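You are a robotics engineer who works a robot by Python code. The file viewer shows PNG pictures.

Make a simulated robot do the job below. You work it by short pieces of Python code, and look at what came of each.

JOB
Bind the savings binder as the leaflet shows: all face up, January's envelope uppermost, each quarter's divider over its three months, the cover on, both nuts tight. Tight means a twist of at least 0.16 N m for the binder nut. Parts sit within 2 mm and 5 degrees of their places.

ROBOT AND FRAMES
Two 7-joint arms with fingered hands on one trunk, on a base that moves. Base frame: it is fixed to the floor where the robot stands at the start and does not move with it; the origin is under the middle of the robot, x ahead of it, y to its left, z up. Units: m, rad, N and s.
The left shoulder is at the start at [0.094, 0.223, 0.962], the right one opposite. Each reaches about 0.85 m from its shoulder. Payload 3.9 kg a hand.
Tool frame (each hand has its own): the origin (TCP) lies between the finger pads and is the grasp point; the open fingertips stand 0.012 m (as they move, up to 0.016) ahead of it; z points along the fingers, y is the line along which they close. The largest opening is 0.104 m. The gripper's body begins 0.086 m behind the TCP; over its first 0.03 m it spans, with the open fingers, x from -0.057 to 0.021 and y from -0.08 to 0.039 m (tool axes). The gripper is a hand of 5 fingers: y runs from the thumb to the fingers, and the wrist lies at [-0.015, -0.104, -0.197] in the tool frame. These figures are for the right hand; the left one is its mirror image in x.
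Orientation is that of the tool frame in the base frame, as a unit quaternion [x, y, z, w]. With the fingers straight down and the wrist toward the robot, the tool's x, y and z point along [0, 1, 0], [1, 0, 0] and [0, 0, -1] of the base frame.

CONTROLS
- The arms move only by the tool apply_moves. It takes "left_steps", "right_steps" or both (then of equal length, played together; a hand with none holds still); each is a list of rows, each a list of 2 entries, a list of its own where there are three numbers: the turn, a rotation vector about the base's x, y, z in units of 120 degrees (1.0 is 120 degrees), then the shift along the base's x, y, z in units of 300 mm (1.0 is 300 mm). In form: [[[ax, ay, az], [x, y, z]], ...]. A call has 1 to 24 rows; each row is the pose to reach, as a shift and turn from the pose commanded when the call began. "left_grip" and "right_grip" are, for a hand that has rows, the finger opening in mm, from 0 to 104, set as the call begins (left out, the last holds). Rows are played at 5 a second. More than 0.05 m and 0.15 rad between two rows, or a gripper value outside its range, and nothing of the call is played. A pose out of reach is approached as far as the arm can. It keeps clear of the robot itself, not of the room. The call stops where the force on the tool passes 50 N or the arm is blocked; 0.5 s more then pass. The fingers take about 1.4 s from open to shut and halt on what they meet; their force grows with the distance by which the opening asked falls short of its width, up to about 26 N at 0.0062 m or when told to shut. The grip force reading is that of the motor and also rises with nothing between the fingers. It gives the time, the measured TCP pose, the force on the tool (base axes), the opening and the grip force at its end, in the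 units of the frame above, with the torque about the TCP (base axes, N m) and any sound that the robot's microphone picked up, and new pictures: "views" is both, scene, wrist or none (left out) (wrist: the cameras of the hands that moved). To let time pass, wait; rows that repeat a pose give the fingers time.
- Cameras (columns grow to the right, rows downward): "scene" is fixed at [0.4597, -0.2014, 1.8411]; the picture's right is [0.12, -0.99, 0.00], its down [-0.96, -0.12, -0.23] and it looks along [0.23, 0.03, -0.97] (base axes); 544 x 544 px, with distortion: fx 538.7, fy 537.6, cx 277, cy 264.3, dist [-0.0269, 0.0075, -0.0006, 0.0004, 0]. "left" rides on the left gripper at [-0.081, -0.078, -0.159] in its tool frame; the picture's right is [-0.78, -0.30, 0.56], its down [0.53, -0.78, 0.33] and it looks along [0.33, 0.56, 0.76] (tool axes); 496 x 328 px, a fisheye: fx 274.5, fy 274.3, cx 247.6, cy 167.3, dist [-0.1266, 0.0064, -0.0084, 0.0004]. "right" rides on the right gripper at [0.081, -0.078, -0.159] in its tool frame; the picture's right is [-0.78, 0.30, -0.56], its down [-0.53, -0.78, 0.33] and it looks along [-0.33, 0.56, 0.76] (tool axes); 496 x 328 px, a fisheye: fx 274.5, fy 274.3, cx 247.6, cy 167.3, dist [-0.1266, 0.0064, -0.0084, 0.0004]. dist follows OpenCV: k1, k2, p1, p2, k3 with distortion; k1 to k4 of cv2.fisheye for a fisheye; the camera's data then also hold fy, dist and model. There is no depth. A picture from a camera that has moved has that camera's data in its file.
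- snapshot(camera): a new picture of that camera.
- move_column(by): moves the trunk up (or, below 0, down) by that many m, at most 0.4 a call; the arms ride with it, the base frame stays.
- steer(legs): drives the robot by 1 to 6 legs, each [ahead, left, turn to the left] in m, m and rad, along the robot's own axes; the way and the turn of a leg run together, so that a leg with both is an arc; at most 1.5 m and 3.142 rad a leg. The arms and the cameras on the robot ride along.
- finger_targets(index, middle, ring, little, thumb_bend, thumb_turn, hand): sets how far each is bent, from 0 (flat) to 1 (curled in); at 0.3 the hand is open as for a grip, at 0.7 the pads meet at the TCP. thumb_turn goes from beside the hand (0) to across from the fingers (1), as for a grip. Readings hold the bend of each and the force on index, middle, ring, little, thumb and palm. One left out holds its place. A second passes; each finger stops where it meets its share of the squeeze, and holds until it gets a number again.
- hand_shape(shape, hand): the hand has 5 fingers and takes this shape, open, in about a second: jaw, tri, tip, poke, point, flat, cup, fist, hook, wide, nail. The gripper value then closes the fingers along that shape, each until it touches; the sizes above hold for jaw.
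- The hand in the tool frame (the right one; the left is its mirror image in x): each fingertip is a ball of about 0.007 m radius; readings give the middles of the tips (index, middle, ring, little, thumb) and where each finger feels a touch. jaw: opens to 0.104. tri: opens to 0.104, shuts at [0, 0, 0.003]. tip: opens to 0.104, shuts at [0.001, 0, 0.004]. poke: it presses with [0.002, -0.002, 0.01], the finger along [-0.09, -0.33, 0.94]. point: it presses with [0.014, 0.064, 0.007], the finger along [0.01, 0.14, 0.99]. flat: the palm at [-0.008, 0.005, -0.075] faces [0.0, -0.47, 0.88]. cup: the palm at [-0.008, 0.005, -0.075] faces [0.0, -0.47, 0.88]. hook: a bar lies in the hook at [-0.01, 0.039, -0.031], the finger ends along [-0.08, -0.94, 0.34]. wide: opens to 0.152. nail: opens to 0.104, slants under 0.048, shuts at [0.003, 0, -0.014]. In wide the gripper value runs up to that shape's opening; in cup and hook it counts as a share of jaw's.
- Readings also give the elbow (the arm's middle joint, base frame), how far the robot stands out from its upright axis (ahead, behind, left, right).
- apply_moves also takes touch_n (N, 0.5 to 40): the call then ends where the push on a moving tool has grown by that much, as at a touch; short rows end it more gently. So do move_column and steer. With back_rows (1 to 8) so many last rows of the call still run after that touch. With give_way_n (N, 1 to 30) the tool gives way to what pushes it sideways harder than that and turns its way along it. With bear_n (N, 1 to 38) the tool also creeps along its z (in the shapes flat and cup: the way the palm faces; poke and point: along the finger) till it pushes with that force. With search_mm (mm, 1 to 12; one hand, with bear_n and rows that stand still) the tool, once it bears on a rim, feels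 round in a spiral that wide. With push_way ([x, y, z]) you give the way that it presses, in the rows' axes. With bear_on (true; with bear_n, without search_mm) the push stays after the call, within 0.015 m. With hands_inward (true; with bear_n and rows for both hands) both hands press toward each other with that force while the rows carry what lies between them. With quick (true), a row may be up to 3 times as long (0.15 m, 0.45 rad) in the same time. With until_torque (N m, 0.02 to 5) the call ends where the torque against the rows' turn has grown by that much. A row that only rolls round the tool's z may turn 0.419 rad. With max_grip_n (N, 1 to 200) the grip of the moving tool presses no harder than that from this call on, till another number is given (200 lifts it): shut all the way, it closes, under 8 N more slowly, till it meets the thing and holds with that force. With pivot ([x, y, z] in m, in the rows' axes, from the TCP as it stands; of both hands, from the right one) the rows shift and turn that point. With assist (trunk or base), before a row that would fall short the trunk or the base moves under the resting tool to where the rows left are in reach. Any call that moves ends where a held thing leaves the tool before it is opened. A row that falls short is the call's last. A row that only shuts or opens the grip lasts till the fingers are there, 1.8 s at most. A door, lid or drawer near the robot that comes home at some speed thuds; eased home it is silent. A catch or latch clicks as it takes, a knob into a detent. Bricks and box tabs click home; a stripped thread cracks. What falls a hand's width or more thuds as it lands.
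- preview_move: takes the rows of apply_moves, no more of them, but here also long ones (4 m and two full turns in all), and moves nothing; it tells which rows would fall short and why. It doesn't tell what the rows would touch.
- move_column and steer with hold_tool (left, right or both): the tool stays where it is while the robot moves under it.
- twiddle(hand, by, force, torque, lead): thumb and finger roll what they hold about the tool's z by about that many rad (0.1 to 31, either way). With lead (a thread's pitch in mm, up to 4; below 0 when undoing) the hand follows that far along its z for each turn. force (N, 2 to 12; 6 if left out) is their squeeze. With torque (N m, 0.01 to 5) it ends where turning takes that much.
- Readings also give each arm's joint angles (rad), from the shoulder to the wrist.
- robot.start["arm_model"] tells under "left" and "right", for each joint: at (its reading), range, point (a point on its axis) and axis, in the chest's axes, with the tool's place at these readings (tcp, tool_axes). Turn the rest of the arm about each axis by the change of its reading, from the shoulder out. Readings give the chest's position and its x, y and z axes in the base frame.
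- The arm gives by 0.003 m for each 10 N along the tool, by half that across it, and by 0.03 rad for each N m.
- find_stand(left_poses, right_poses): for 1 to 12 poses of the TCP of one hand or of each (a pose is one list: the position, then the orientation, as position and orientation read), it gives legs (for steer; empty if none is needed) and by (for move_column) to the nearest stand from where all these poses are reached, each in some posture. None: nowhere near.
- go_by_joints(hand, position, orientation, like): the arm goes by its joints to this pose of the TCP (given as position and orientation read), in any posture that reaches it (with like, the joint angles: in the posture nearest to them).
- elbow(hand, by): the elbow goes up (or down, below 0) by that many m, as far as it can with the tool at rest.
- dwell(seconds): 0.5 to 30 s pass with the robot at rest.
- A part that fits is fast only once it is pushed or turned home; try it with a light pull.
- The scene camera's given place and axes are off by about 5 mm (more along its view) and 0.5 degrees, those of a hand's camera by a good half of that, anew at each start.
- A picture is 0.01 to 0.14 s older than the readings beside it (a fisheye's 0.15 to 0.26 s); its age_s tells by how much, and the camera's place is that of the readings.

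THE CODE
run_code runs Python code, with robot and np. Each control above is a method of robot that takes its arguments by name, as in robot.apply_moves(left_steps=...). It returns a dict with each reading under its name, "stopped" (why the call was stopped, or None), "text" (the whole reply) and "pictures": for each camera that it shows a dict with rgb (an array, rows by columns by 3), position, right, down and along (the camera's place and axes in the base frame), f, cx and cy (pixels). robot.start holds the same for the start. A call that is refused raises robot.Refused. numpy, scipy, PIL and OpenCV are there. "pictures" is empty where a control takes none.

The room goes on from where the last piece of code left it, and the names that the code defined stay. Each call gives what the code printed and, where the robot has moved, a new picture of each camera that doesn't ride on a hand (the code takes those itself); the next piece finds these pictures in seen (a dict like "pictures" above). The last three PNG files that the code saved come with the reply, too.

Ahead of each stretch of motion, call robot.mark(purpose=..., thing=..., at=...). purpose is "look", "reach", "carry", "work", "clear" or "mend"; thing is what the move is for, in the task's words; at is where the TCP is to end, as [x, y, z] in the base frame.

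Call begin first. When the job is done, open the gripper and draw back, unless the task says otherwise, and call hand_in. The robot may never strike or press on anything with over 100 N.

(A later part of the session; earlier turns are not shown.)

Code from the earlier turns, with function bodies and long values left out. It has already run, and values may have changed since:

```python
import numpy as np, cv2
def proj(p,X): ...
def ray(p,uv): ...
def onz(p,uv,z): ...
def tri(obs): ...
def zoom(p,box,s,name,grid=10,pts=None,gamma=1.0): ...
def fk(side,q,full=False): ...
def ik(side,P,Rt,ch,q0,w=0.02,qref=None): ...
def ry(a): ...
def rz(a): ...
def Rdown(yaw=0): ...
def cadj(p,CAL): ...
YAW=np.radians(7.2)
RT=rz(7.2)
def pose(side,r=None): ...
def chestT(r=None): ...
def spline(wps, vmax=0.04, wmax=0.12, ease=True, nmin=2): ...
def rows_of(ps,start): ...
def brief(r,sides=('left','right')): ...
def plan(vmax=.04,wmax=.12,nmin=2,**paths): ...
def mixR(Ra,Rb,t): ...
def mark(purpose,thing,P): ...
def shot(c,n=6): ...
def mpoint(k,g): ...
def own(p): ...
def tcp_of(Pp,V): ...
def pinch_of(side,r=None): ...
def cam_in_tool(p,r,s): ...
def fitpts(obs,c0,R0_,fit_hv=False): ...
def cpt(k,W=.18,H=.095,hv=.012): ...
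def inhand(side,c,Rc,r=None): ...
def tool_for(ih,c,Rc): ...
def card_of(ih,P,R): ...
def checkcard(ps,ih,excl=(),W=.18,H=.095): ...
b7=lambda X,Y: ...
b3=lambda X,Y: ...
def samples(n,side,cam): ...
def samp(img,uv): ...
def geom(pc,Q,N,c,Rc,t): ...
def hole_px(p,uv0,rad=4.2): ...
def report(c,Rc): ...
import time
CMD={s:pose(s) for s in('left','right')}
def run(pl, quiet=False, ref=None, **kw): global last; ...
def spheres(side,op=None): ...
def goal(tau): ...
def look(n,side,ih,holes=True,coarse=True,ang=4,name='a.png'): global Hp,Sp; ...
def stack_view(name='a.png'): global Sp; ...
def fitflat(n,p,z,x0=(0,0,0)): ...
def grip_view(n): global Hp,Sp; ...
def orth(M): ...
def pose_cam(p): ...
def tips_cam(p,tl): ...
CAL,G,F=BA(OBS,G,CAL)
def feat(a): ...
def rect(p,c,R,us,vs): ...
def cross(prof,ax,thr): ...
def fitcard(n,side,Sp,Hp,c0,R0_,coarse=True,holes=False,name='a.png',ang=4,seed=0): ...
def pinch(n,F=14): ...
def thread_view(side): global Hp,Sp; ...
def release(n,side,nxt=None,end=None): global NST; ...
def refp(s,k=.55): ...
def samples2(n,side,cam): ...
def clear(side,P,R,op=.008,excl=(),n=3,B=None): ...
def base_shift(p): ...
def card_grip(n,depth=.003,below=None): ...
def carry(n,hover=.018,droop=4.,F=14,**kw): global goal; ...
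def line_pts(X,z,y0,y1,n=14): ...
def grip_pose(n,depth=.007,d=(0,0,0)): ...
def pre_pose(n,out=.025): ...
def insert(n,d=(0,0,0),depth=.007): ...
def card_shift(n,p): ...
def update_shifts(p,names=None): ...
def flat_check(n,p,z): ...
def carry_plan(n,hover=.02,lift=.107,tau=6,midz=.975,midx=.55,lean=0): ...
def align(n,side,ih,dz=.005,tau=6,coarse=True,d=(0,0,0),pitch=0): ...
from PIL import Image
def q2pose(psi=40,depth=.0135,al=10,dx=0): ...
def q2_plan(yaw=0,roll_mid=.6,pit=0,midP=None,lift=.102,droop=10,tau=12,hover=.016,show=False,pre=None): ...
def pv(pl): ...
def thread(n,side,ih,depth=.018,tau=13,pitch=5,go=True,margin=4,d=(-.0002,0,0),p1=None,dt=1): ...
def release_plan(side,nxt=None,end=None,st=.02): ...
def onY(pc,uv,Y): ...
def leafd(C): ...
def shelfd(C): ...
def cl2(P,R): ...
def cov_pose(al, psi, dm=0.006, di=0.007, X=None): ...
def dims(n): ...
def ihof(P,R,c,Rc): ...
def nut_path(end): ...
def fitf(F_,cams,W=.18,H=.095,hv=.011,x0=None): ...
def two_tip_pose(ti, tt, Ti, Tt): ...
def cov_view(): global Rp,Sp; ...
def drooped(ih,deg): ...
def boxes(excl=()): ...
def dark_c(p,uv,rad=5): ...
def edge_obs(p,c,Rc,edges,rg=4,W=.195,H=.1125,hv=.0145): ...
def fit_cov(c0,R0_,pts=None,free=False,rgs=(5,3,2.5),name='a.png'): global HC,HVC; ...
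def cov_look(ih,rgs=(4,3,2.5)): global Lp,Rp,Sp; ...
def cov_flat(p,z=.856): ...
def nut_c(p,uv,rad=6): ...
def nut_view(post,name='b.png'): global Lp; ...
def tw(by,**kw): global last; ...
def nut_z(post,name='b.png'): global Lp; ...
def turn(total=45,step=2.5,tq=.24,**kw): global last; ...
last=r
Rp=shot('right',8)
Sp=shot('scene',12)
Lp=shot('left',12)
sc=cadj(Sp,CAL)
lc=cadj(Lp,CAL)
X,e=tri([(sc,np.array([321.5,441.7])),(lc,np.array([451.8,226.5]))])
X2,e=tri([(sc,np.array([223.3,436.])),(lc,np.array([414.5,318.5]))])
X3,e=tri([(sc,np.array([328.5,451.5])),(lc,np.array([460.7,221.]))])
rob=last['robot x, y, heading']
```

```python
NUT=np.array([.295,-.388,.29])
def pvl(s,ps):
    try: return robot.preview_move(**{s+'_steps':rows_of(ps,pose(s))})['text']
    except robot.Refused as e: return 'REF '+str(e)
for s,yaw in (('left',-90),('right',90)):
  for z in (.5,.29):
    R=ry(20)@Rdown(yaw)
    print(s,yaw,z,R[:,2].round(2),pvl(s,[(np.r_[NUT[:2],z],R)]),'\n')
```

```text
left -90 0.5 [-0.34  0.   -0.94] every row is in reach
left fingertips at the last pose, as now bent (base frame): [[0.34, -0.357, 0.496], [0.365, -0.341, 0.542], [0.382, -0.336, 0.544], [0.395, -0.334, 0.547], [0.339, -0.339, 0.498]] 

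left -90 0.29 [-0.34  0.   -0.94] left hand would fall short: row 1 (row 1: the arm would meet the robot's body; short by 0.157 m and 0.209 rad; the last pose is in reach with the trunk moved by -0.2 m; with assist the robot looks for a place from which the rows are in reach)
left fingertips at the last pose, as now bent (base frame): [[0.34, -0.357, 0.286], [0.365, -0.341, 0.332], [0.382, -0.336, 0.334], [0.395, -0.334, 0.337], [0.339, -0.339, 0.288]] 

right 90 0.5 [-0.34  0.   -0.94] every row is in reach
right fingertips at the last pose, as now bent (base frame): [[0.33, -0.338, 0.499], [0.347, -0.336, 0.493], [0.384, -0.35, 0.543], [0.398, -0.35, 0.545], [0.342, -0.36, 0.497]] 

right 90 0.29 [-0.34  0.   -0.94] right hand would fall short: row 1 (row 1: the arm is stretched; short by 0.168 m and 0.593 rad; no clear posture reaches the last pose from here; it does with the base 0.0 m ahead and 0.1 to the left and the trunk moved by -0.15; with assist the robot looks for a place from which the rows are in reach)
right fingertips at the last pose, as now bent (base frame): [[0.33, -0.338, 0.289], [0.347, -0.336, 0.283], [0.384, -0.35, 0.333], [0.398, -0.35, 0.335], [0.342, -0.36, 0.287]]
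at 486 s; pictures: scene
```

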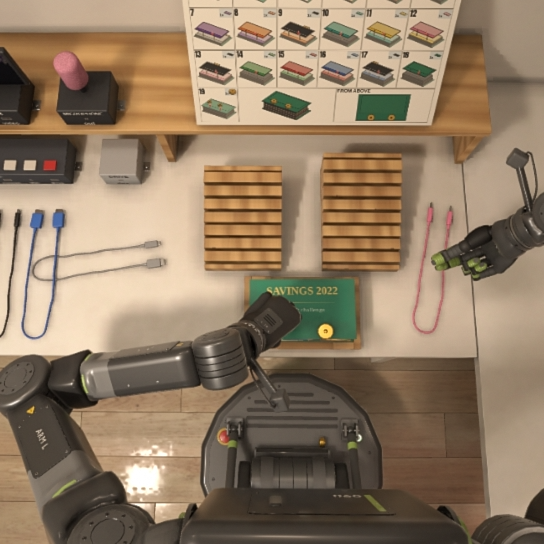

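```python
print([(RT.T@onz(sc,np.array(u),.801)[0]).round(3) for u in ((150,355.5),(400,357),(476,357),(470,260))])
XE=.492
def boxd(p,lo,hi): return np.linalg.norm(np.maximum(0,np.maximum(np.array(lo)-p,p-np.array(hi))),axis=-1)
def armclear(side,q,ch):
    P,R,pts,_=fk(side,q,True);cp,cR=ch;pts=pts@cR.T+cp;P=cR@P+cp;R=cR@R
    S=spheres(side);C=[S[:,:3]@R.T+P];rad=[S[:,3]];nm=['hand']*len(S)
    for a,b,r_,n in ((1,3,.06,'upper'),(3,5,.05,'fore')):
        t=np.linspace(0,1,9)[:,None];C.append(pts[a]+(pts[b]-pts[a])*t);rad.append(np.full(9,r_));nm+=[n]*9
    C=np.vstack(C);rad=np.concatenate(rad)
    d=np.minimum(boxd(C,(XE,-.66,.70),(1.2,1,.802)),boxd(C,(.505,-.425,.8),(.655,-.19,.868)))-rad;i=np.argmin(d)
    return round(d[i],3),nm[i],pts[3].round(3)
def simpath(side,ps,ch,q):
    out=[]
    for P,R in ps:
        q,e,_=ik(side,P,R,ch,q);out.append((q,e,armclear(side,q,ch)))
    return out
P,R=pose('left');q=np.array(last['left_joint angles']);ch=chestT();print(ch[0],armclear('left',q,ch))
W=[(P+[-.004,.012,.022],R),(np.array([.50,-.12,.903]),Rdown(-45)),(np.array([.43,.03,.875]),Rdown(-45)),(np.array([.385,.06,.80]),Rdown(-55)),(np.array([.375,.02,.70]),Rdown(-70))]
pl=plan(vmax=.04,wmax=.13,left=W);print(pv(pl))
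for (P_,R_),(q_,e,c) in zip(pl['left'],simpath('left',pl['left'],ch,q)): print(P_.round(3),q_.round(2),round(e,3),c)
```

```text
[array([ 0.493, -0.018,  0.801]), array([ 0.493, -0.498,  0.801]), array([ 0.493, -0.644,  0.801]), array([ 0.686, -0.648,  0.801])]
[ 0.19995226 -0.30657812  1.2048    ] (np.float64(0.002), 'hand', array([0.417, 0.11 , 1.007]))
15 rows: left hand would fall short: row 4, 5, 6, 7, 8, 9 (row 4: joint 4 at its end (1 is at the shoulder); short by 0.02 m and 0.0 rad; another posture of th
[ 0.532 -0.254  0.901] [ 0.76  0.72 -1.14  2.39  0.63 -1.36  0.65] 0.0 (np.float64(0.022), 'hand', array([0.42 , 0.119, 1.019]))
[ 0.526 -0.232  0.902] [ 0.74  0.81 -1.12  2.43  0.66 -1.31  0.63] 0.0 (np.float64(0.023), 'hand', array([0.404, 0.142, 1.03 ]))
[ 0.519 -0.199  0.903] [ 0.7   0.96 -1.09  2.48  0.7  -1.22  0.6 ] 0.0 (np.float64(0.023), 'hand', array([0.377, 0.174, 1.053]))
[ 0.511 -0.159  0.903] [ 0.67  1.15 -1.06  2.51  0.76 -1.07  0.55] 0.006 (np.float64(0.028), 'hand', array([0.34 , 0.208, 1.09 ]))
[ 0.5   -0.12   0.903] [ 0.64  1.35 -1.06  2.51  0.86 -0.88  0.46] 0.041 (np.float64(0.057), 'hand', array([0.301, 0.233, 1.137]))
[ 0.486 -0.08   0.901] [ 0.6   1.55 -1.1   2.51  0.92 -0.67  0.37] 0.032 (np.float64(0.087), 'hand', array([0.262, 0.245, 1.189]))
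[ 0.469 -0.037  0.896] [ 0.55  1.74 -1.16  2.5   0.97 -0.45  0.24] 0.0 (np.float64(0.083), 'hand', array([0.229, 0.243, 1.241]))
[0.45  0.001 0.887] [ 0.41  1.89 -1.17  2.44  1.11 -0.23  0.04] 0.001 (np.float64(0.078), 'hand', array([0.216, 0.235, 1.285]))
[0.431 0.029 0.876] [ 0.18  1.99 -1.12  2.39  1.09 -0.01  0.01] 0.001 (np.float64(0.077), 'hand', array([0.231, 0.225, 1.319]))
[0.409 0.047 0.852] [ 0.07  1.98 -1.16  2.32  1.    0.13 -0.01] 0.0 (np.float64(0.073), 'hand', array([0.244, 0.225, 1.318]))
[0.389 0.059 0.815] [-0.07  1.91 -1.14  2.22  0.86  0.22 -0.01] 0.0 (np.float64(0.068), 'hand', array([0.258, 0.233, 1.293]))
[0.382 0.059 0.783] [-0.21  1.81 -1.04  2.13  0.72  0.22  0.03] 0.0 (np.float64(0.058), 'hand', array([0.266, 0.239, 1.262]))
[0.378 0.05  0.753] [-0.41  1.72 -0.84  2.06  0.5   0.19  0.16] 0.001 (np.float64(0.057), 'hand', array([0.267, 0.244, 1.228]))
[0.376 0.037 0.725] [-0.47  1.58 -0.73  2.   -0.23  0.16  0.78] 0.003 (np.float64(0.052), 'hand', array([0.25 , 0.245, 1.189]))
[0.375 0.02  0.7  ] [-0.19  1.47 -0.97  1.95 -0.81  0.19  1.26] 0.002 (np.float64(0.053), 'hand', array([0.242, 0.242, 1.153]))
at 486 s; pictures: scene
```

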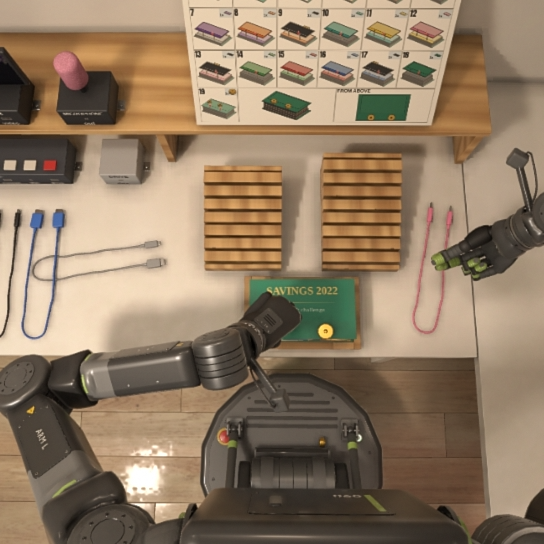

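```python
def ch_at(z):
    k=(1.2048-z)/(1.2048-.9723);return np.array([.2+.081*k,-.3066,z]),rz(-.5)@ry(1.2+16.1*k)
print((ch_at(1.2048)[1]-ch[1]).round(3))
W=[(P+[0,.010,.018],R),(np.array([.545,-.16,.89]),Rdown(-42)),(np.array([.53,-.03,.86]),Rdown(-40)),(np.array([.44,.03,.845]),Rdown(-45)),(np.array([.385,.02,.77]),Rdown(-58)),(np.array([.37,-.03,.67]),ry(5)@Rdown(-75))]
pl=plan(vmax=.04,wmax=.13,left=W);print(pv(pl))
o=simpath('left',pl['left'],ch,q)
for (P_,R_),(q_,e,c) in zip(pl['left'],o): print(P_.round(3),q_.round(2),round(e,3),c)
q_=o[-1][0];P_,R_=pl['left'][-1]
for dz in (.05,.1,.15,.2):
    c2=ch_at(1.2048-dz);q_,e,_=ik('left',P_-[0,0,dz],R_,c2,q_);print('col',dz,q_.round(2),round(e,3),armclear('left',q_,c2))
Rg=ry(28)@Rdown(-90)
ps=spline([(P_-[0,0,.2],R_),(np.array([.39,-.2,.43]),mixR(R_,Rg,.6)),(NUT-Rg[:,2]*.08,Rg),(NUT,Rg)],.04,.13);ps=ps[0](ps[1])
for (Pq,Rq),(qq,e,c) in zip(ps,simpath('left',ps,c2,q_)): print(Pq.round(3),qq.round(2),round(e,3),c)
```

```text
[[ 0.     0.001 -0.   ]
 [-0.001  0.     0.001]
 [ 0.    -0.001 -0.   ]]
17 rows: every row is in reach
[ 0.536 -0.254  0.897] [ 0.75  0.72 -1.14  2.38  0.63 -1.34  0.64] 0.0 (np.float64(0.018), 'hand', array([0.42 , 0.119, 1.018]))
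[ 0.538 -0.231  0.896] [ 0.74  0.81 -1.12  2.39  0.66 -1.29  0.62] 0.0 (np.float64(0.017), 'hand', array([0.405, 0.141, 1.029]))
[ 0.542 -0.199  0.894] [ 0.71  0.93 -1.09  2.4   0.7  -1.2   0.59] 0.0 (np.float64(0.015), 'hand', array([0.382, 0.169, 1.048]))
[ 0.545 -0.163  0.89 ] [ 0.68  1.07 -1.06  2.4   0.75 -1.08  0.55] 0.0 (np.float64(0.016), 'hand', array([0.355, 0.195, 1.074]))
[ 0.544 -0.126  0.885] [ 0.65  1.21 -1.05  2.39  0.8  -0.95  0.49] 0.0 (np.float64(0.042), 'hand', array([0.327, 0.217, 1.103]))
[ 0.541 -0.088  0.875] [ 0.61  1.35 -1.06  2.36  0.85 -0.78  0.43] 0.0 (np.float64(0.062), 'hand', array([0.299, 0.233, 1.135]))
[ 0.535 -0.051  0.865] [ 0.57  1.47 -1.09  2.32  0.91 -0.63  0.34] 0.0 (np.float64(0.052), 'hand', array([0.276, 0.241, 1.165]))
[ 0.526 -0.021  0.858] [ 0.54  1.56 -1.12  2.29  0.98 -0.5   0.25] 0.0 (np.float64(0.045), 'hand', array([0.259, 0.245, 1.191]))
[0.495 0.008 0.854] [ 0.47  1.7  -1.18  2.3   1.05 -0.33  0.12] 0.0 (np.float64(0.041), 'hand', array([0.238, 0.245, 1.229]))
[0.455 0.027 0.849] [ 0.34  1.83 -1.2   2.31  1.1  -0.14 -0.02] 0.001 (np.float64(0.041), 'hand', array([0.228, 0.239, 1.267]))
[0.426 0.029 0.836] [ 0.3   1.85 -1.28  2.31  1.05 -0.04 -0.07] 0.0 (np.float64(0.05), 'hand', array([0.227, 0.238, 1.274]))
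[0.401 0.026 0.805] [ 0.25  1.78 -1.35  2.27  0.97  0.01 -0.15] 0.0 (np.float64(0.053), 'hand', array([0.234, 0.242, 1.254]))
[0.385 0.02  0.771] [ 0.05  1.7  -1.22  2.19  0.84  0.04 -0.13] 0.001 (np.float64(0.053), 'hand', array([0.248, 0.245, 1.226]))
[0.379 0.012 0.743] [-0.74  1.63 -0.47  2.12  0.55  0.05  0.09] 0.005 (np.float64(0.052), 'hand', array([0.263, 0.245, 1.2  ]))
[ 0.374 -0.001  0.716] [-0.78  1.36 -0.27  2.05  1.63 -0.31 -1.18] 0.003 (np.float64(0.051), 'hand', array([0.202, 0.237, 1.139]))
[ 0.371 -0.016  0.692] [-0.61  1.22 -0.38  1.98  1.53 -0.48 -1.19] 0.0 (np.float64(0.053), 'hand', array([0.186, 0.223, 1.096]))
[ 0.37 -0.03  0.67] [-0.48  1.11 -0.46  1.92  1.47 -0.6  -1.22] 0.0 (np.float64(0.053), 'hand', array([0.184, 0.208, 1.062]))
col 0.05 [-0.5   1.14 -0.43  1.95  1.46 -0.55 -1.22] 0.0 (np.float64(0.053), 'hand', array([0.195, 0.212, 1.019]))
col 0.1 [-0.52  1.15 -0.4   1.98  1.46 -0.51 -1.23] 0.0 (np.float64(0.061), 'hand', array([0.206, 0.214, 0.977]))
col 0.15 [-0.53  1.17 -0.38  2.    1.45 -0.47 -1.24] 0.0 (np.float64(0.062), 'hand', array([0.217, 0.217, 0.934]))
col 0.2 [-0.55  1.18 -0.36  2.02  1.44 -0.42 -1.26] 0.0 (np.float64(0.067), 'hand', array([0.229, 0.219, 0.891]))
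[ 0.376 -0.052  0.466] [-0.44  1.1  -0.4   2.02  1.33 -0.55 -1.15] 0.0 (np.float64(0.054), 'hand', array([0.225, 0.207, 0.865]))
[ 0.381 -0.078  0.461] [-0.33  1.02 -0.46  2.02  1.24 -0.67 -1.07] 0.0 (np.float64(0.042), 'hand', array([0.225, 0.192, 0.836]))
[ 0.385 -0.106  0.454] [-0.23  0.93 -0.52  2.    1.17 -0.79 -1.01] 0.0 (np.float64(0.033), 'hand', array([0.229, 0.174, 0.806]))
[ 0.388 -0.137  0.447] [-0.14  0.83 -0.58  1.96  1.11 -0.89 -0.96] 0.0 (np.float64(0.03), 'hand', array([0.236, 0.152, 0.777]))
[ 0.39  -0.169  0.439] [-0.06  0.73 -0.65  1.92  1.07 -0.96 -0.92] 0.0 (np.float64(0.032), 'hand', array([0.245, 0.127, 0.75 ]))
[ 0.39  -0.202  0.429] [ 0.01  0.63 -0.7   1.86  1.02 -1.02 -0.89] 0.0 (np.float64(0.038), 'hand', array([0.255, 0.101, 0.728]))
[ 0.387 -0.24   0.42 ] [ 0.06  0.53 -0.76  1.78  0.98 -1.07 -0.86] 0.0 (np.float64(0.049), 'hand', array([0.265, 0.07 , 0.707]))
[ 0.379 -0.284  0.41 ] [ 0.1   0.41 -0.82  1.69  0.93 -1.09 -0.83] 0.0 (np.float64(0.061), 'hand', array([0.274, 0.034, 0.69 ]))
[ 0.369 -0.325  0.4  ] [ 0.13  0.3  -0.87  1.59  0.89 -1.09 -0.82] 0.0 (np.float64(0.075), 'fore', array([ 0.281, -0.001,  0.678]))
[ 0.356 -0.36   0.388] [ 0.15  0.2  -0.9   1.48  0.87 -1.08 -0.83] 0.0 (np.float64(0.088), 'fore', array([ 0.285, -0.032,  0.671]))
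[ 0.343 -0.381  0.374] [ 0.16  0.14 -0.93  1.38  0.86 -1.04 -0.85] 0.0 (np.float64(0.102), 'fore', array([ 0.286, -0.054,  0.669]))
[ 0.332 -0.388  0.359] [ 0.15  0.11 -0.94  1.3   0.86 -1.   -0.89] 0.0 (np.float64(0.115), 'fore', array([ 0.285, -0.064,  0.668]))
[ 0.319 -0.388  0.338] [ 0.15  0.08 -0.94  1.2   0.88 -0.94 -0.96] 0.0 (np.float64(0.129), 'fore', array([ 0.283, -0.071,  0.668]))
[ 0.307 -0.388  0.313] [ 0.15  0.05 -0.94  1.07  0.92 -0.87 -1.05] 0.0 (np.float64(0.139), 'upper', array([ 0.283, -0.084,  0.668]))
[ 0.295 -0.388  0.29 ] [ 0.16  0.   -0.93  0.93  0.98 -0.81 -1.16] 0.0 (np.float64(0.137), 'upper', array([ 0.286, -0.098,  0.668]))
at 486 s; pictures: scene
```

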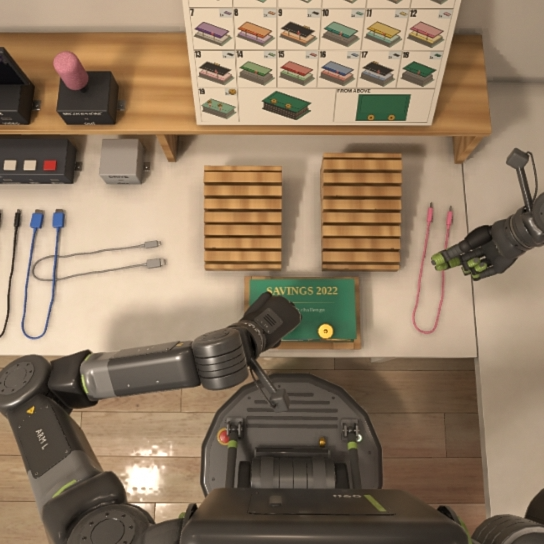

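```python
for a,b in (((231.7,443.5),(424,311.5)),((352,445),(460.5,196.5)),((232.5,429),(413,309.5))):
    X,e=tri([(sc,np.array(a)),(lc,np.array(b))]);print((RT.T@X).round(3),e)
# strut as the meeting line of two view planes
def plane(p,a,b): 
    n=np.cross(ray(p,np.array(a))[0],ray(p,np.array(b))[0]);return RT.T@n/np.linalg.norm(n)
for (a,b),(c,d) in ((((231.7,443.5),(229,487)),((424,311.5),(452,318.5))),(((352,445),(357,487)),((460.5,196.5),(492,195.3)))):
    v=np.cross(plane(sc,a,b),plane(lc,c,d));print('strut dir',(v/np.linalg.norm(v)*np.sign(v[2])).round(2))
W=[(P+[0,.010,.018],R),(np.array([.545,-.16,.89]),Rdown(-47)),(np.array([.515,-.075,.85]),Rdown(-52)),(np.array([.44,-.06,.835]),Rdown(-58)),(np.array([.39,-.075,.76]),Rdown(-68)),(np.array([.365,-.12,.66]),ry(5)@Rdown(-80))]
pl=plan(vmax=.04,wmax=.13,left=W);print(pv(pl))
o=simpath('left',pl['left'],ch,q)
for (P_,R_),(q_,e,c) in zip(pl['left'],o): print(P_.round(3),q_.round(2),round(e,3),c)
```

```text
[ 0.289 -0.142  0.304] [array([0.5, 0.1]), array([-0.3,  0.4])]
[ 0.289 -0.468  0.317] [array([-0. , -0.3]), array([ 0.2, -0. ])]
[ 0.328 -0.141  0.285] [array([ 0.1, -0.4]), array([0.3, 0.1])]
strut dir [-0.74 -0.02  0.67]
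strut dir [-0.84 -0.01  0.55]
14 rows: every row is in reach
[ 0.536 -0.253  0.897] [ 0.75  0.73 -1.14  2.38  0.63 -1.34  0.64] 0.0 (np.float64(0.018), 'hand', array([0.419, 0.12 , 1.019]))
[ 0.539 -0.226  0.896] [ 0.74  0.83 -1.11  2.39  0.68 -1.26  0.59] 0.0 (np.float64(0.017), 'hand', array([0.401, 0.147, 1.034]))
[ 0.543 -0.188  0.893] [ 0.72  0.98 -1.08  2.39  0.77 -1.13  0.5 ] 0.0 (np.float64(0.014), 'hand', array([0.374, 0.179, 1.06 ]))
[ 0.545 -0.151  0.888] [ 0.69  1.13 -1.07  2.38  0.86 -0.98  0.4 ] 0.0 (np.float64(0.023), 'hand', array([0.346, 0.206, 1.089]))
[ 0.536 -0.11   0.872] [ 0.64  1.29 -1.09  2.35  0.94 -0.8   0.25] 0.0 (np.float64(0.051), 'hand', array([0.312, 0.226, 1.121]))
[ 0.519 -0.078  0.853] [ 0.59  1.4  -1.14  2.32  1.   -0.63  0.1 ] 0.0 (np.float64(0.04), 'hand', array([0.287, 0.237, 1.148]))
[ 0.487 -0.066  0.844] [ 0.53  1.5  -1.19  2.35  0.99 -0.52  0.03] 0.0 (np.float64(0.031), 'hand', array([0.268, 0.243, 1.171]))
[ 0.442 -0.06   0.836] [ 0.46  1.59 -1.26  2.41  0.89 -0.4   0.03] 0.0 (np.float64(0.04), 'hand', array([0.252, 0.245, 1.196]))
[ 0.415 -0.063  0.811] [ 0.4   1.57 -1.33  2.39  0.76 -0.34  0.01] 0.0 (np.float64(0.047), 'hand', array([0.253, 0.245, 1.188]))
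[ 0.395 -0.072  0.773] [ 0.33  1.48 -1.37  2.32  0.65 -0.31 -0.02] 0.0 (np.float64(0.042), 'hand', array([0.26 , 0.242, 1.159]))
[ 0.383 -0.081  0.741] [ 0.32  1.39 -1.43  2.24  0.64 -0.3  -0.1 ] 0.0 (np.float64(0.048), 'hand', array([0.267, 0.236, 1.13 ]))
[ 0.374 -0.093  0.711] [ 0.36  1.3  -1.5   2.15  0.71 -0.3  -0.22] 0.0 (np.float64(0.053), 'hand', array([0.278, 0.227, 1.103]))
[ 0.368 -0.107  0.684] [ 0.42  1.2  -1.59  2.06  0.8  -0.3  -0.32] 0.0 (np.float64(0.058), 'hand', array([0.294, 0.215, 1.078]))
[ 0.365 -0.12   0.66 ] [ 0.48  1.11 -1.66  1.98  0.9  -0.3  -0.42] 0.0 (np.float64(0.059), 'hand', array([0.311, 0.202, 1.057]))
at 486 s; pictures: scene
```

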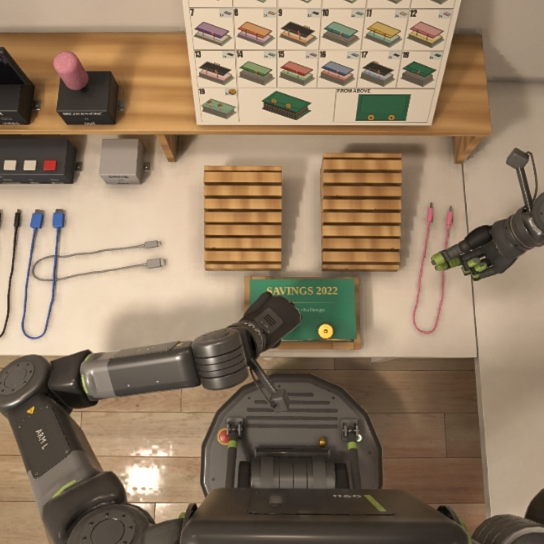

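```python
mark('mend','fallen binder nut',NUT)
r=run(pl,left_grip=36,max_grip_n=9)
print(armclear('left',np.array(r['left_joint angles']),chestT()),chestT()[0])
Lp=shot('left',8);Image.fromarray(Lp['rgb'].astype(np.uint8)).resize((1240,820),Image.LANCZOS).save('b.png')
```

```text
t 488.9 stopped: None []
  left P [ 0.3624 -0.1197  0.6599] F [0.2 0.7 0.5] M [-0.   -0.02  0.  ] open 0.0354 grip 0.0 ff [0.0, 0.0, 0.0, 0.0, 0.0, 0.0] q [ 0.44  1.12 -1.64  1.98  0.87 -0.3  -0.4 ] elb [0.306 0.203 1.059]
   vs target mm [-2.6  0.3 -0.1] vs tracked [-2.6  0.3 -0.1] [ 0.01 -0.07  0.29]
(np.float64(0.063), 'hand', array([0.307, 0.203, 1.056])) [ 0.20105612 -0.30661678  1.2043    ]
at 489 s; pictures: scene, b.png
```

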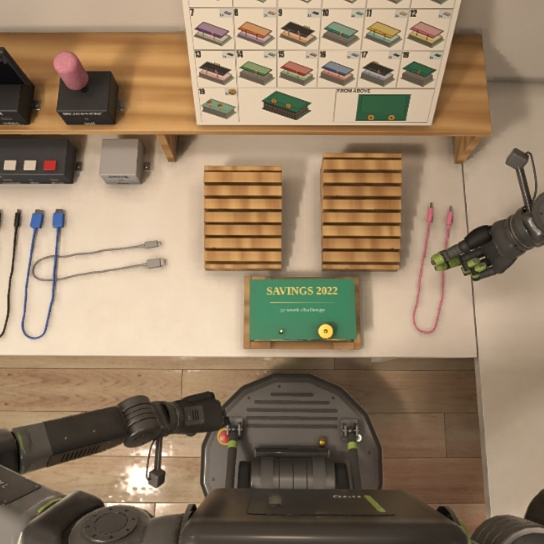

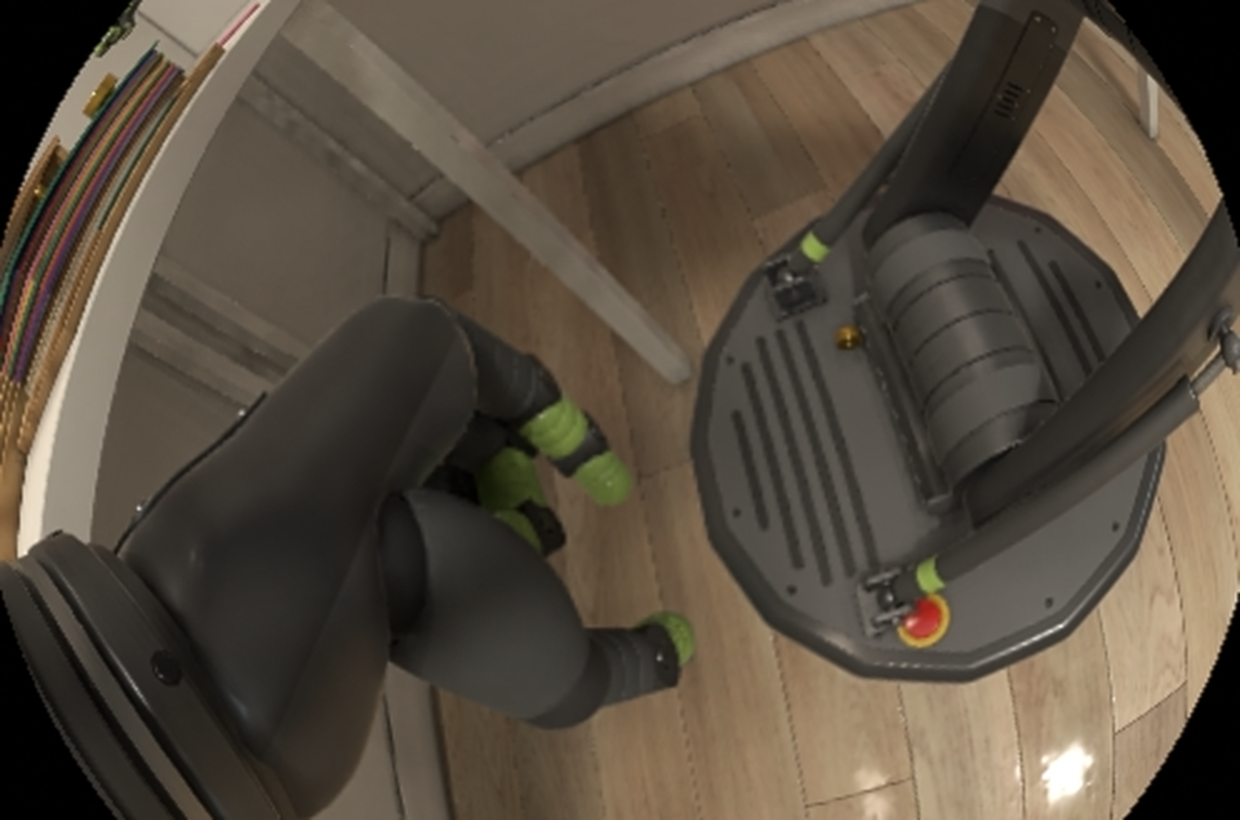

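```python
qr=np.array(last['right_joint angles']);Pr,Rr=pose('right')
for dz in (.05,.1,.15,.2,.23):
    c2=ch_at(1.2048-dz);qr,e,pts=ik('right',Pr,Rr,c2,qr);print('col',dz,qr.round(2),round(e,3),armclear('right',qr,c2))
lc2=cadj(Lp,CAL);zoom(Lp,(315,110,365,160),18,'b.png',grid=5,gamma=.8)
X,e=tri([(sc,np.array([321.5,441.7])),(lc,np.array([451.8,226.5])),(lc2,np.array([339,134.5]))]);print('nut',RT.T@X,e)
```

```text
col 0.05 [ 1.65  1.1  -1.65  1.68  2.05 -1.41  1.74] 0.0 (np.float64(0.113), 'hand', array([ 0.415, -0.814,  1.152]))
col 0.1 [ 1.79  1.15 -1.58  1.75  2.09 -1.51  1.83] 0.0 (np.float64(0.113), 'hand', array([ 0.418, -0.821,  1.112]))
col 0.15 [ 1.92  1.18 -1.51  1.79  2.14 -1.62  1.91] 0.0 (np.float64(0.113), 'hand', array([ 0.426, -0.825,  1.071]))
col 0.2 [ 2.06  1.18 -1.43  1.8   2.21 -1.72  1.99] 0.0 (np.float64(0.113), 'hand', array([ 0.439, -0.825,  1.03 ]))
col 0.23 [ 2.14  1.17 -1.39  1.79  2.26 -1.79  2.05] 0.0 (np.float64(0.113), 'hand', array([ 0.449, -0.824,  1.007]))
nut [ 0.29084639 -0.39113093  0.26000151] [array([0.4, 0.4]), array([-0. ,  0.4]), array([-0.5,  0.1])]
at 489 s; pictures: b.png
```

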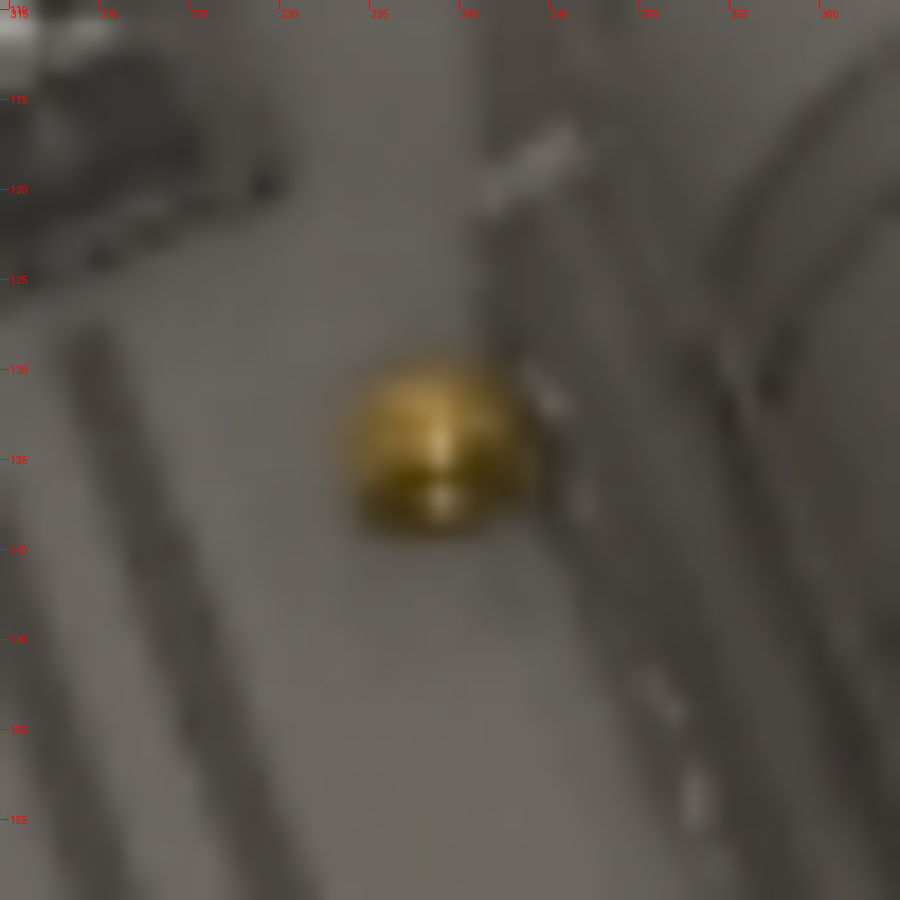

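```python
NUT=np.array([.291,-.391,.261])
for t_ in (20,28,35):
    Rg=ry(t_)@Rdown(-90);print(t_,pvl('left',[(NUT-Rg[:,2]*.15,Rg),(NUT,Rg)]).split('\n')[0])
Rg=ry(28)@Rdown(-90)
for dz in (.2,.23,.26):
    qq,e,pts=ik('left',NUT,Rg,ch_at(1.2048-dz),np.array([0.16,0.,-0.93,0.93,0.98,-0.81,-1.16]));print(dz,qq.round(2),round(e,3),pts[3].round(3),pts[5].round(3))
```

```text
20 left hand would fall short: row 1, 2 (row 1: the arm is stretched; short by 0.054 m and 0.035 rad; no clear posture reaches the last pose from here; it does with the base -0.141 m ahead and 0.141 to the left and the trunk moved by -0.3; with assist the robot looks for a place from which the rows are in reach)
28 left hand would fall short: row 1, 2 (row 1: the arm is stretched; short by 0.082 m and 0.087 rad; no clear posture reaches the last pose from here; it does with the base -0.141 m ahead and 0.141 to the left and the trunk moved by -0.3; with assist the robot looks for a place from which the rows are in reach)
35 left hand would fall short: row 1, 2 (row 1: the arm is stretched; short by 0.107 m and 0.157 rad; no clear posture reaches the last pose from here; it does with the base -0.2 m ahead and 0.0 to the left and the trunk moved by -0.3; with assist the robot looks for a place from which the rows are in reach)
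0.2 [ 0.21 -0.1  -0.89  0.66  1.08 -0.74 -1.37] 0.0 [ 0.303 -0.13   0.67 ] [ 0.397 -0.287  0.428]
0.23 [ 0.16  0.   -0.94  0.95  0.95 -0.8  -1.14] 0.0 [ 0.286 -0.097  0.637] [ 0.397 -0.287  0.428]
0.26 [ 0.13  0.07 -0.94  1.16  0.84 -0.86 -1.  ] 0.0 [ 0.273 -0.077  0.609] [ 0.397 -0.287  0.428]
at 489 s; pictures: scene
```

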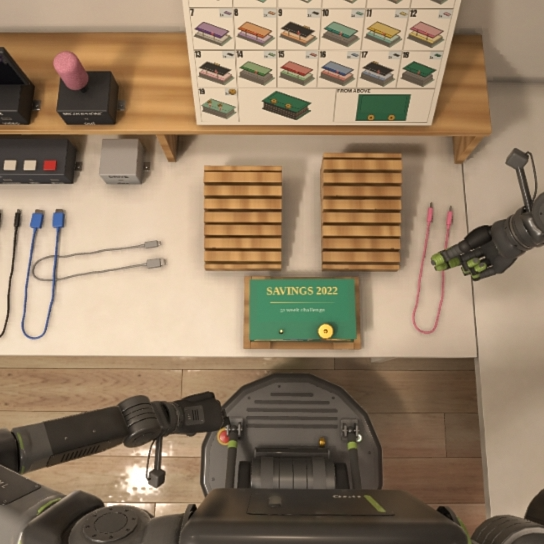

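```python
import re
def okp(s,P,R):
    t=pvl(s,[(P,R)]).split('\n')[0]
    if 'every row' in t: return 'ok'
    m=re.search(r'in reach with the trunk moved by (-?[\d.]+)',t)
    if m: return 'T'+m.group(1)
    if 'another posture' in t: return 'post'
    return '-'
t0=time.time()
for yaw,t_ in ((-90,10),(-90,20),(-90,35),(-90,50),(-135,20),(-135,40),(-45,20)):
    Rg=ry(t_)@Rdown(yaw);print(yaw,t_,[(z,okp('left',np.r_[NUT[:2],z],Rg)) for z in (.29,.28,.272,.265)],round(time.time()-t0))
```

```text
-90 10 [(0.29, 'T-0.2'), (0.28, 'T-0.2'), (0.272, 'T-0.2'), (0.265, 'T-0.2')] 3
-90 20 [(0.29, 'T-0.2'), (0.28, 'T-0.2'), (0.272, 'T-0.2'), (0.265, 'T-0.2')] 6
-90 35 [(0.29, 'T-0.25'), (0.28, 'T-0.25'), (0.272, 'T-0.25'), (0.265, 'T-0.25')] 9
-90 50 [(0.29, 'T-0.25'), (0.28, 'T-0.25'), (0.272, 'T-0.25'), (0.265, '-')] 12
-135 20 [(0.29, '-'), (0.28, '-'), (0.272, '-'), (0.265, '-')] 16
-135 40 [(0.29, 'T-0.3'), (0.28, '-'), (0.272, '-'), (0.265, '-')] 20
-45 20 [(0.29, '-'), (0.28, '-'), (0.272, '-'), (0.265, '-')] 24
at 489 s; pictures: scene
```

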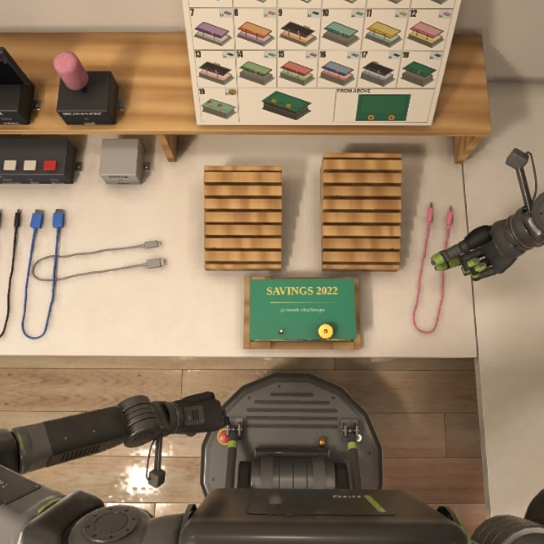

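```python
r=robot.move_column(by=-.23,hold_tool='right');last=r;CMD['left']=pose('left');CMD['right']=pose('right');brief(r);print(chestT()[0],r['trunk travel left (down, up)'],r['robot x, y, heading'])
print(armclear('left',np.array(r['left_joint angles']),chestT()))
Lp=shot('left',8);Image.fromarray(Lp['rgb'].astype(np.uint8)).resize((1240,820),Image.LANCZOS).save('b.png')
```

```text
t 493.1 stopped: None []
  left P [ 0.3633 -0.1194  0.431 ] F [-0.5 -0.4 -0.2] M [-0.02 -0.02  0.03] open 0.0354 grip 0.1 ff [0.0, 0.0, 0.0, 0.0, 0.1, 0.0] q [ 0.23  1.21 -1.28  2.16  0.5  -0.35 -0.24] elb [0.321 0.213 0.817]
  right P [ 0.6482 -0.539   0.9494] F [-0.6  0.5 -0.4] M [-0.02 -0.03  0.05] open 0.0094 grip 0.0 ff [0.0, 0.1, 0.0, 0.0, 0.0, 0.0] q [ 2.19  1.17 -1.36  1.8   2.29 -1.82  2.09] elb [ 0.457 -0.825  0.996]
[ 0.28616926 -0.30628164  0.9623    ] [-0.089, 0.303] [0.2595, -0.2733, 0.117]
(np.float64(0.081), 'hand', array([0.319, 0.218, 0.817]))
at 493 s; pictures: scene, b.png
```

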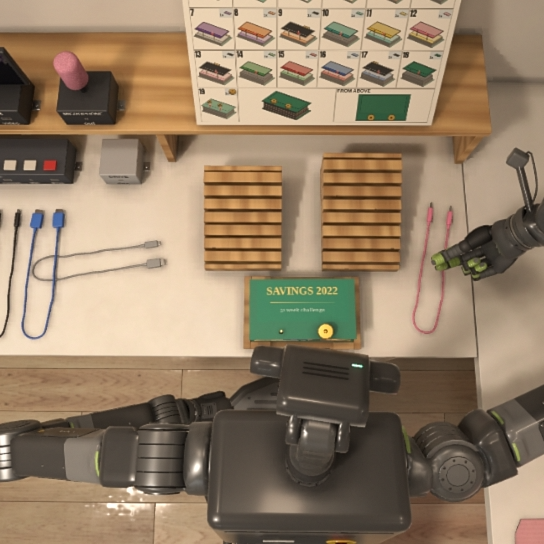

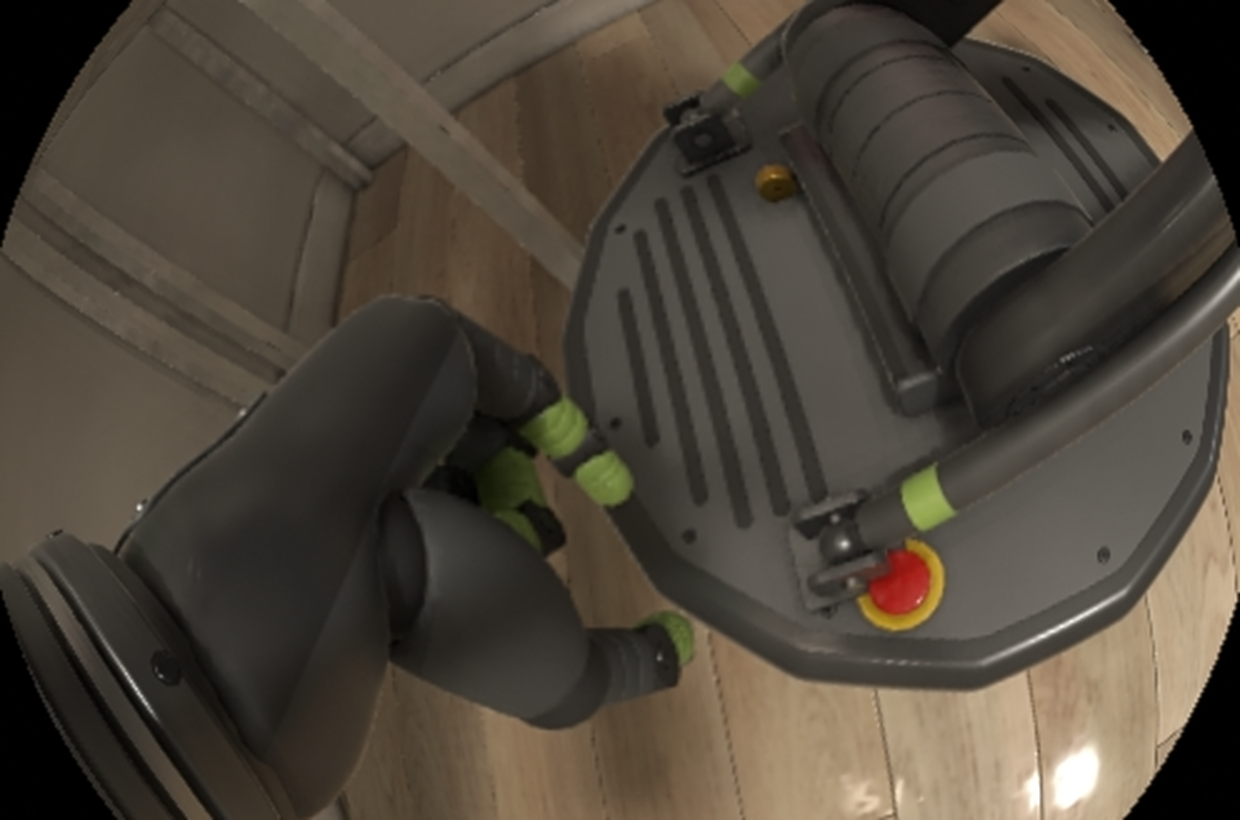

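```python
lc3=cadj(Lp,CAL);zoom(Lp,(285,45,340,100),17,'b.png',grid=5,gamma=.8)
X,e=tri([(sc,np.array([321.5,441.7])),(lc,np.array([451.8,226.5])),(lc2,np.array([339,134.5])),(lc3,np.array([309.6,72.8]))]);print('nut',RT.T@X,e)
NUT=RT.T@X
P,R=pose('left');Rg=ry(25)@Rdown(-90);ch=chestT();q=np.array(last['left_joint angles'])
pl=plan(vmax=.035,wmax=.12,left=[(np.array([.37,-.25,.395]),mixR(R,Rg,.65)),(NUT-Rg[:,2]*.085+[0,.02,0],Rg),(NUT-Rg[:,2]*.05,Rg)]);print(pv(pl))
for (P_,R_),(q_,e,c) in zip(pl['left'],simpath('left',pl['left'],ch,q)): print(P_.round(3),q_.round(2),round(e,3),c)
for d in (.02,.01,.005,0): print(d,pvl('left',pl['left']+[(NUT-Rg[:,2]*d,Rg)]).split('\n')[0])
```

```text
nut [ 0.29089096 -0.39108053  0.26003452] [array([0.4, 0.3]), array([-0. ,  0.5]), array([-0.5,  0.2]), array([ 0.1, -0.1])]
10 rows: every row is in reach
[ 0.366 -0.143  0.426] [ 0.33  1.13 -1.34  2.14  0.61 -0.43 -0.3 ] 0.0 (np.float64(0.071), 'fore', array([0.331, 0.206, 0.793]))
[ 0.368 -0.172  0.419] [ 0.4   1.03 -1.38  2.1   0.71 -0.52 -0.34] 0.0 (np.float64(0.062), 'fore', array([0.344, 0.188, 0.766]))
[ 0.37  -0.204  0.41 ] [ 0.46  0.92 -1.41  2.04  0.78 -0.6  -0.37] 0.0 (np.float64(0.056), 'fore', array([0.358, 0.165, 0.738]))
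[ 0.37  -0.237  0.4  ] [ 0.5   0.8  -1.43  1.96  0.85 -0.65 -0.38] 0.0 (np.float64(0.053), 'fore', array([0.371, 0.138, 0.712]))
[ 0.368 -0.271  0.388] [ 0.53  0.68 -1.45  1.87  0.89 -0.69 -0.39] 0.0 (np.float64(0.05), 'upper', array([0.382, 0.107, 0.689]))
[ 0.358 -0.306  0.375] [ 0.53  0.56 -1.47  1.76  0.92 -0.71 -0.4 ] 0.0 (np.float64(0.049), 'upper', array([0.388, 0.074, 0.669]))
[ 0.344 -0.338  0.36 ] [ 0.52  0.45 -1.49  1.65  0.94 -0.71 -0.41] 0.0 (np.float64(0.053), 'upper', array([0.388, 0.041, 0.653]))
[ 0.331 -0.363  0.344] [ 0.51  0.36 -1.5   1.54  0.94 -0.69 -0.44] 0.0 (np.float64(0.057), 'upper', array([0.384, 0.013, 0.642]))
[ 0.321 -0.38   0.326] [ 0.49  0.29 -1.52  1.44  0.95 -0.65 -0.47] 0.0 (np.float64(0.062), 'upper', array([ 0.379, -0.009,  0.636]))
[ 0.312 -0.391  0.305] [ 0.47  0.23 -1.53  1.32  0.98 -0.6  -0.53] 0.0 (np.float64(0.067), 'upper', array([ 0.375, -0.027,  0.631]))
0.02 every row is in reach
0.01 every row is in reach
0.005 every row is in reach
0 left hand would fall short: row 11 (row 11: the arm would meet the robot's body; short by 0.008 m and 0.0 rad; no clear posture reaches the last pose from here; it does with the base -0.212 m ahead and -0.212 to the left; with assist the robot looks for a place from which the rows are in reach)
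at 493 s; pictures: scene, b.png
```

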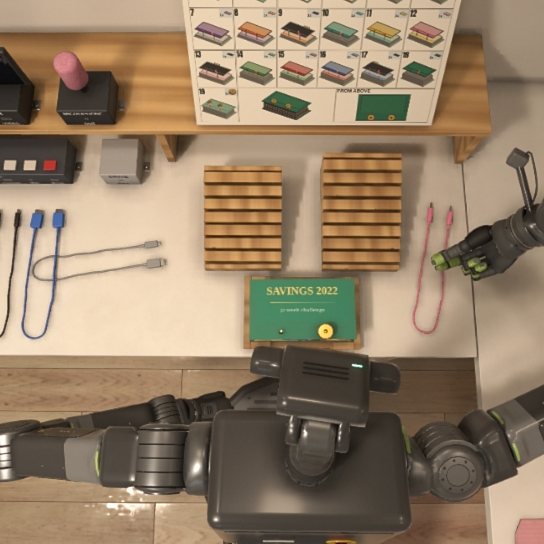

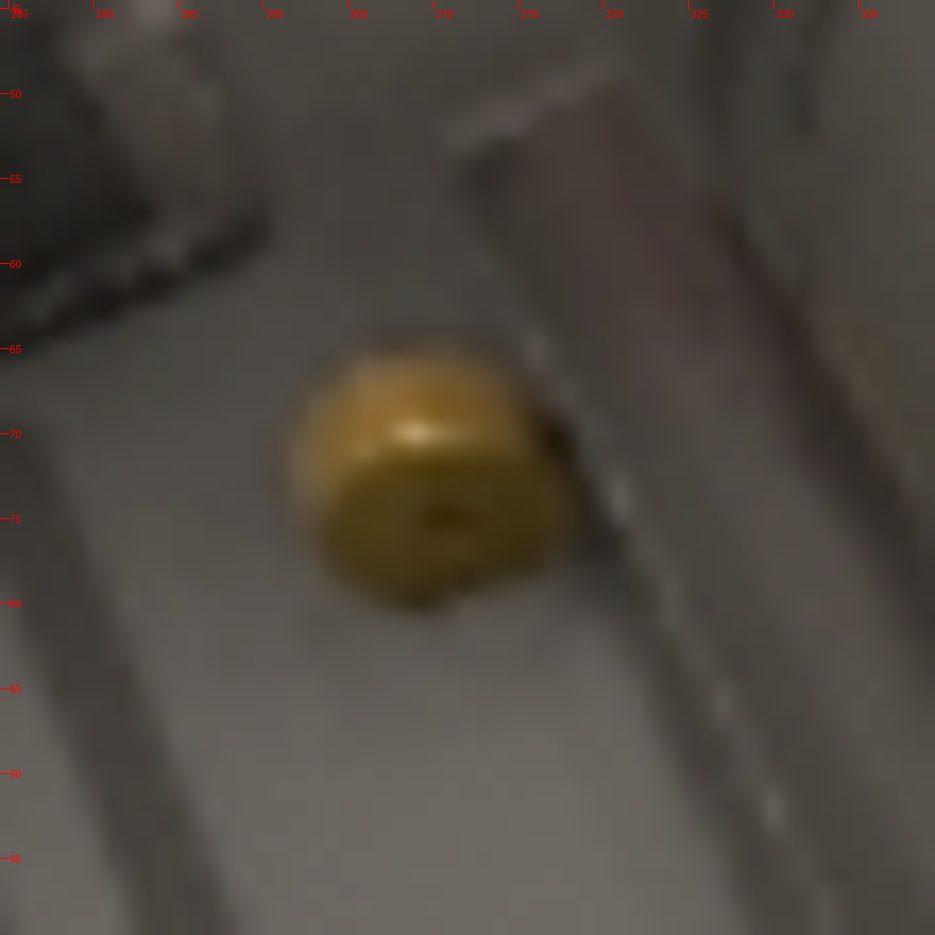

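```python
r=run(pl)
Lp=shot('left',8);lc4=cadj(Lp,CAL);u=proj(lc4,(RT@NUT)[None])[0];print(u,'cam-read',((pose_cam(Lp)[0]-pose('left')[0])*1000).round(1))
Image.fromarray(Lp['rgb'].astype(np.uint8)).resize((1240,820),Image.LANCZOS).save('a.png')
zoom(Lp,(u[0]-35,u[1]-35,u[0]+35,u[1]+35),14,'b.png',grid=5,gamma=.7,pts=[u])
```

```text
t 495.5 stopped: None []
  left P [ 0.3142 -0.3906  0.3054] F [0.2 0.5 1. ] M [-0.04  0.02  0.  ] open 0.0354 grip 0.0 ff [0.0, 0.0, 0.0, 0.1, 0.1, 0.0] q [ 0.47  0.24 -1.53  1.34  0.97 -0.61 -0.52] elb [ 0.375 -0.022  0.629]
   vs target mm [2.2 0.5 0.1] vs tracked [2.2 0.5 0.1] [-0.06 -0.13 -0.03]
[282.82731768 228.46677035] cam-read [-1.6  2.1  0. ]
at 496 s; pictures: scene, a.png, b.png
```

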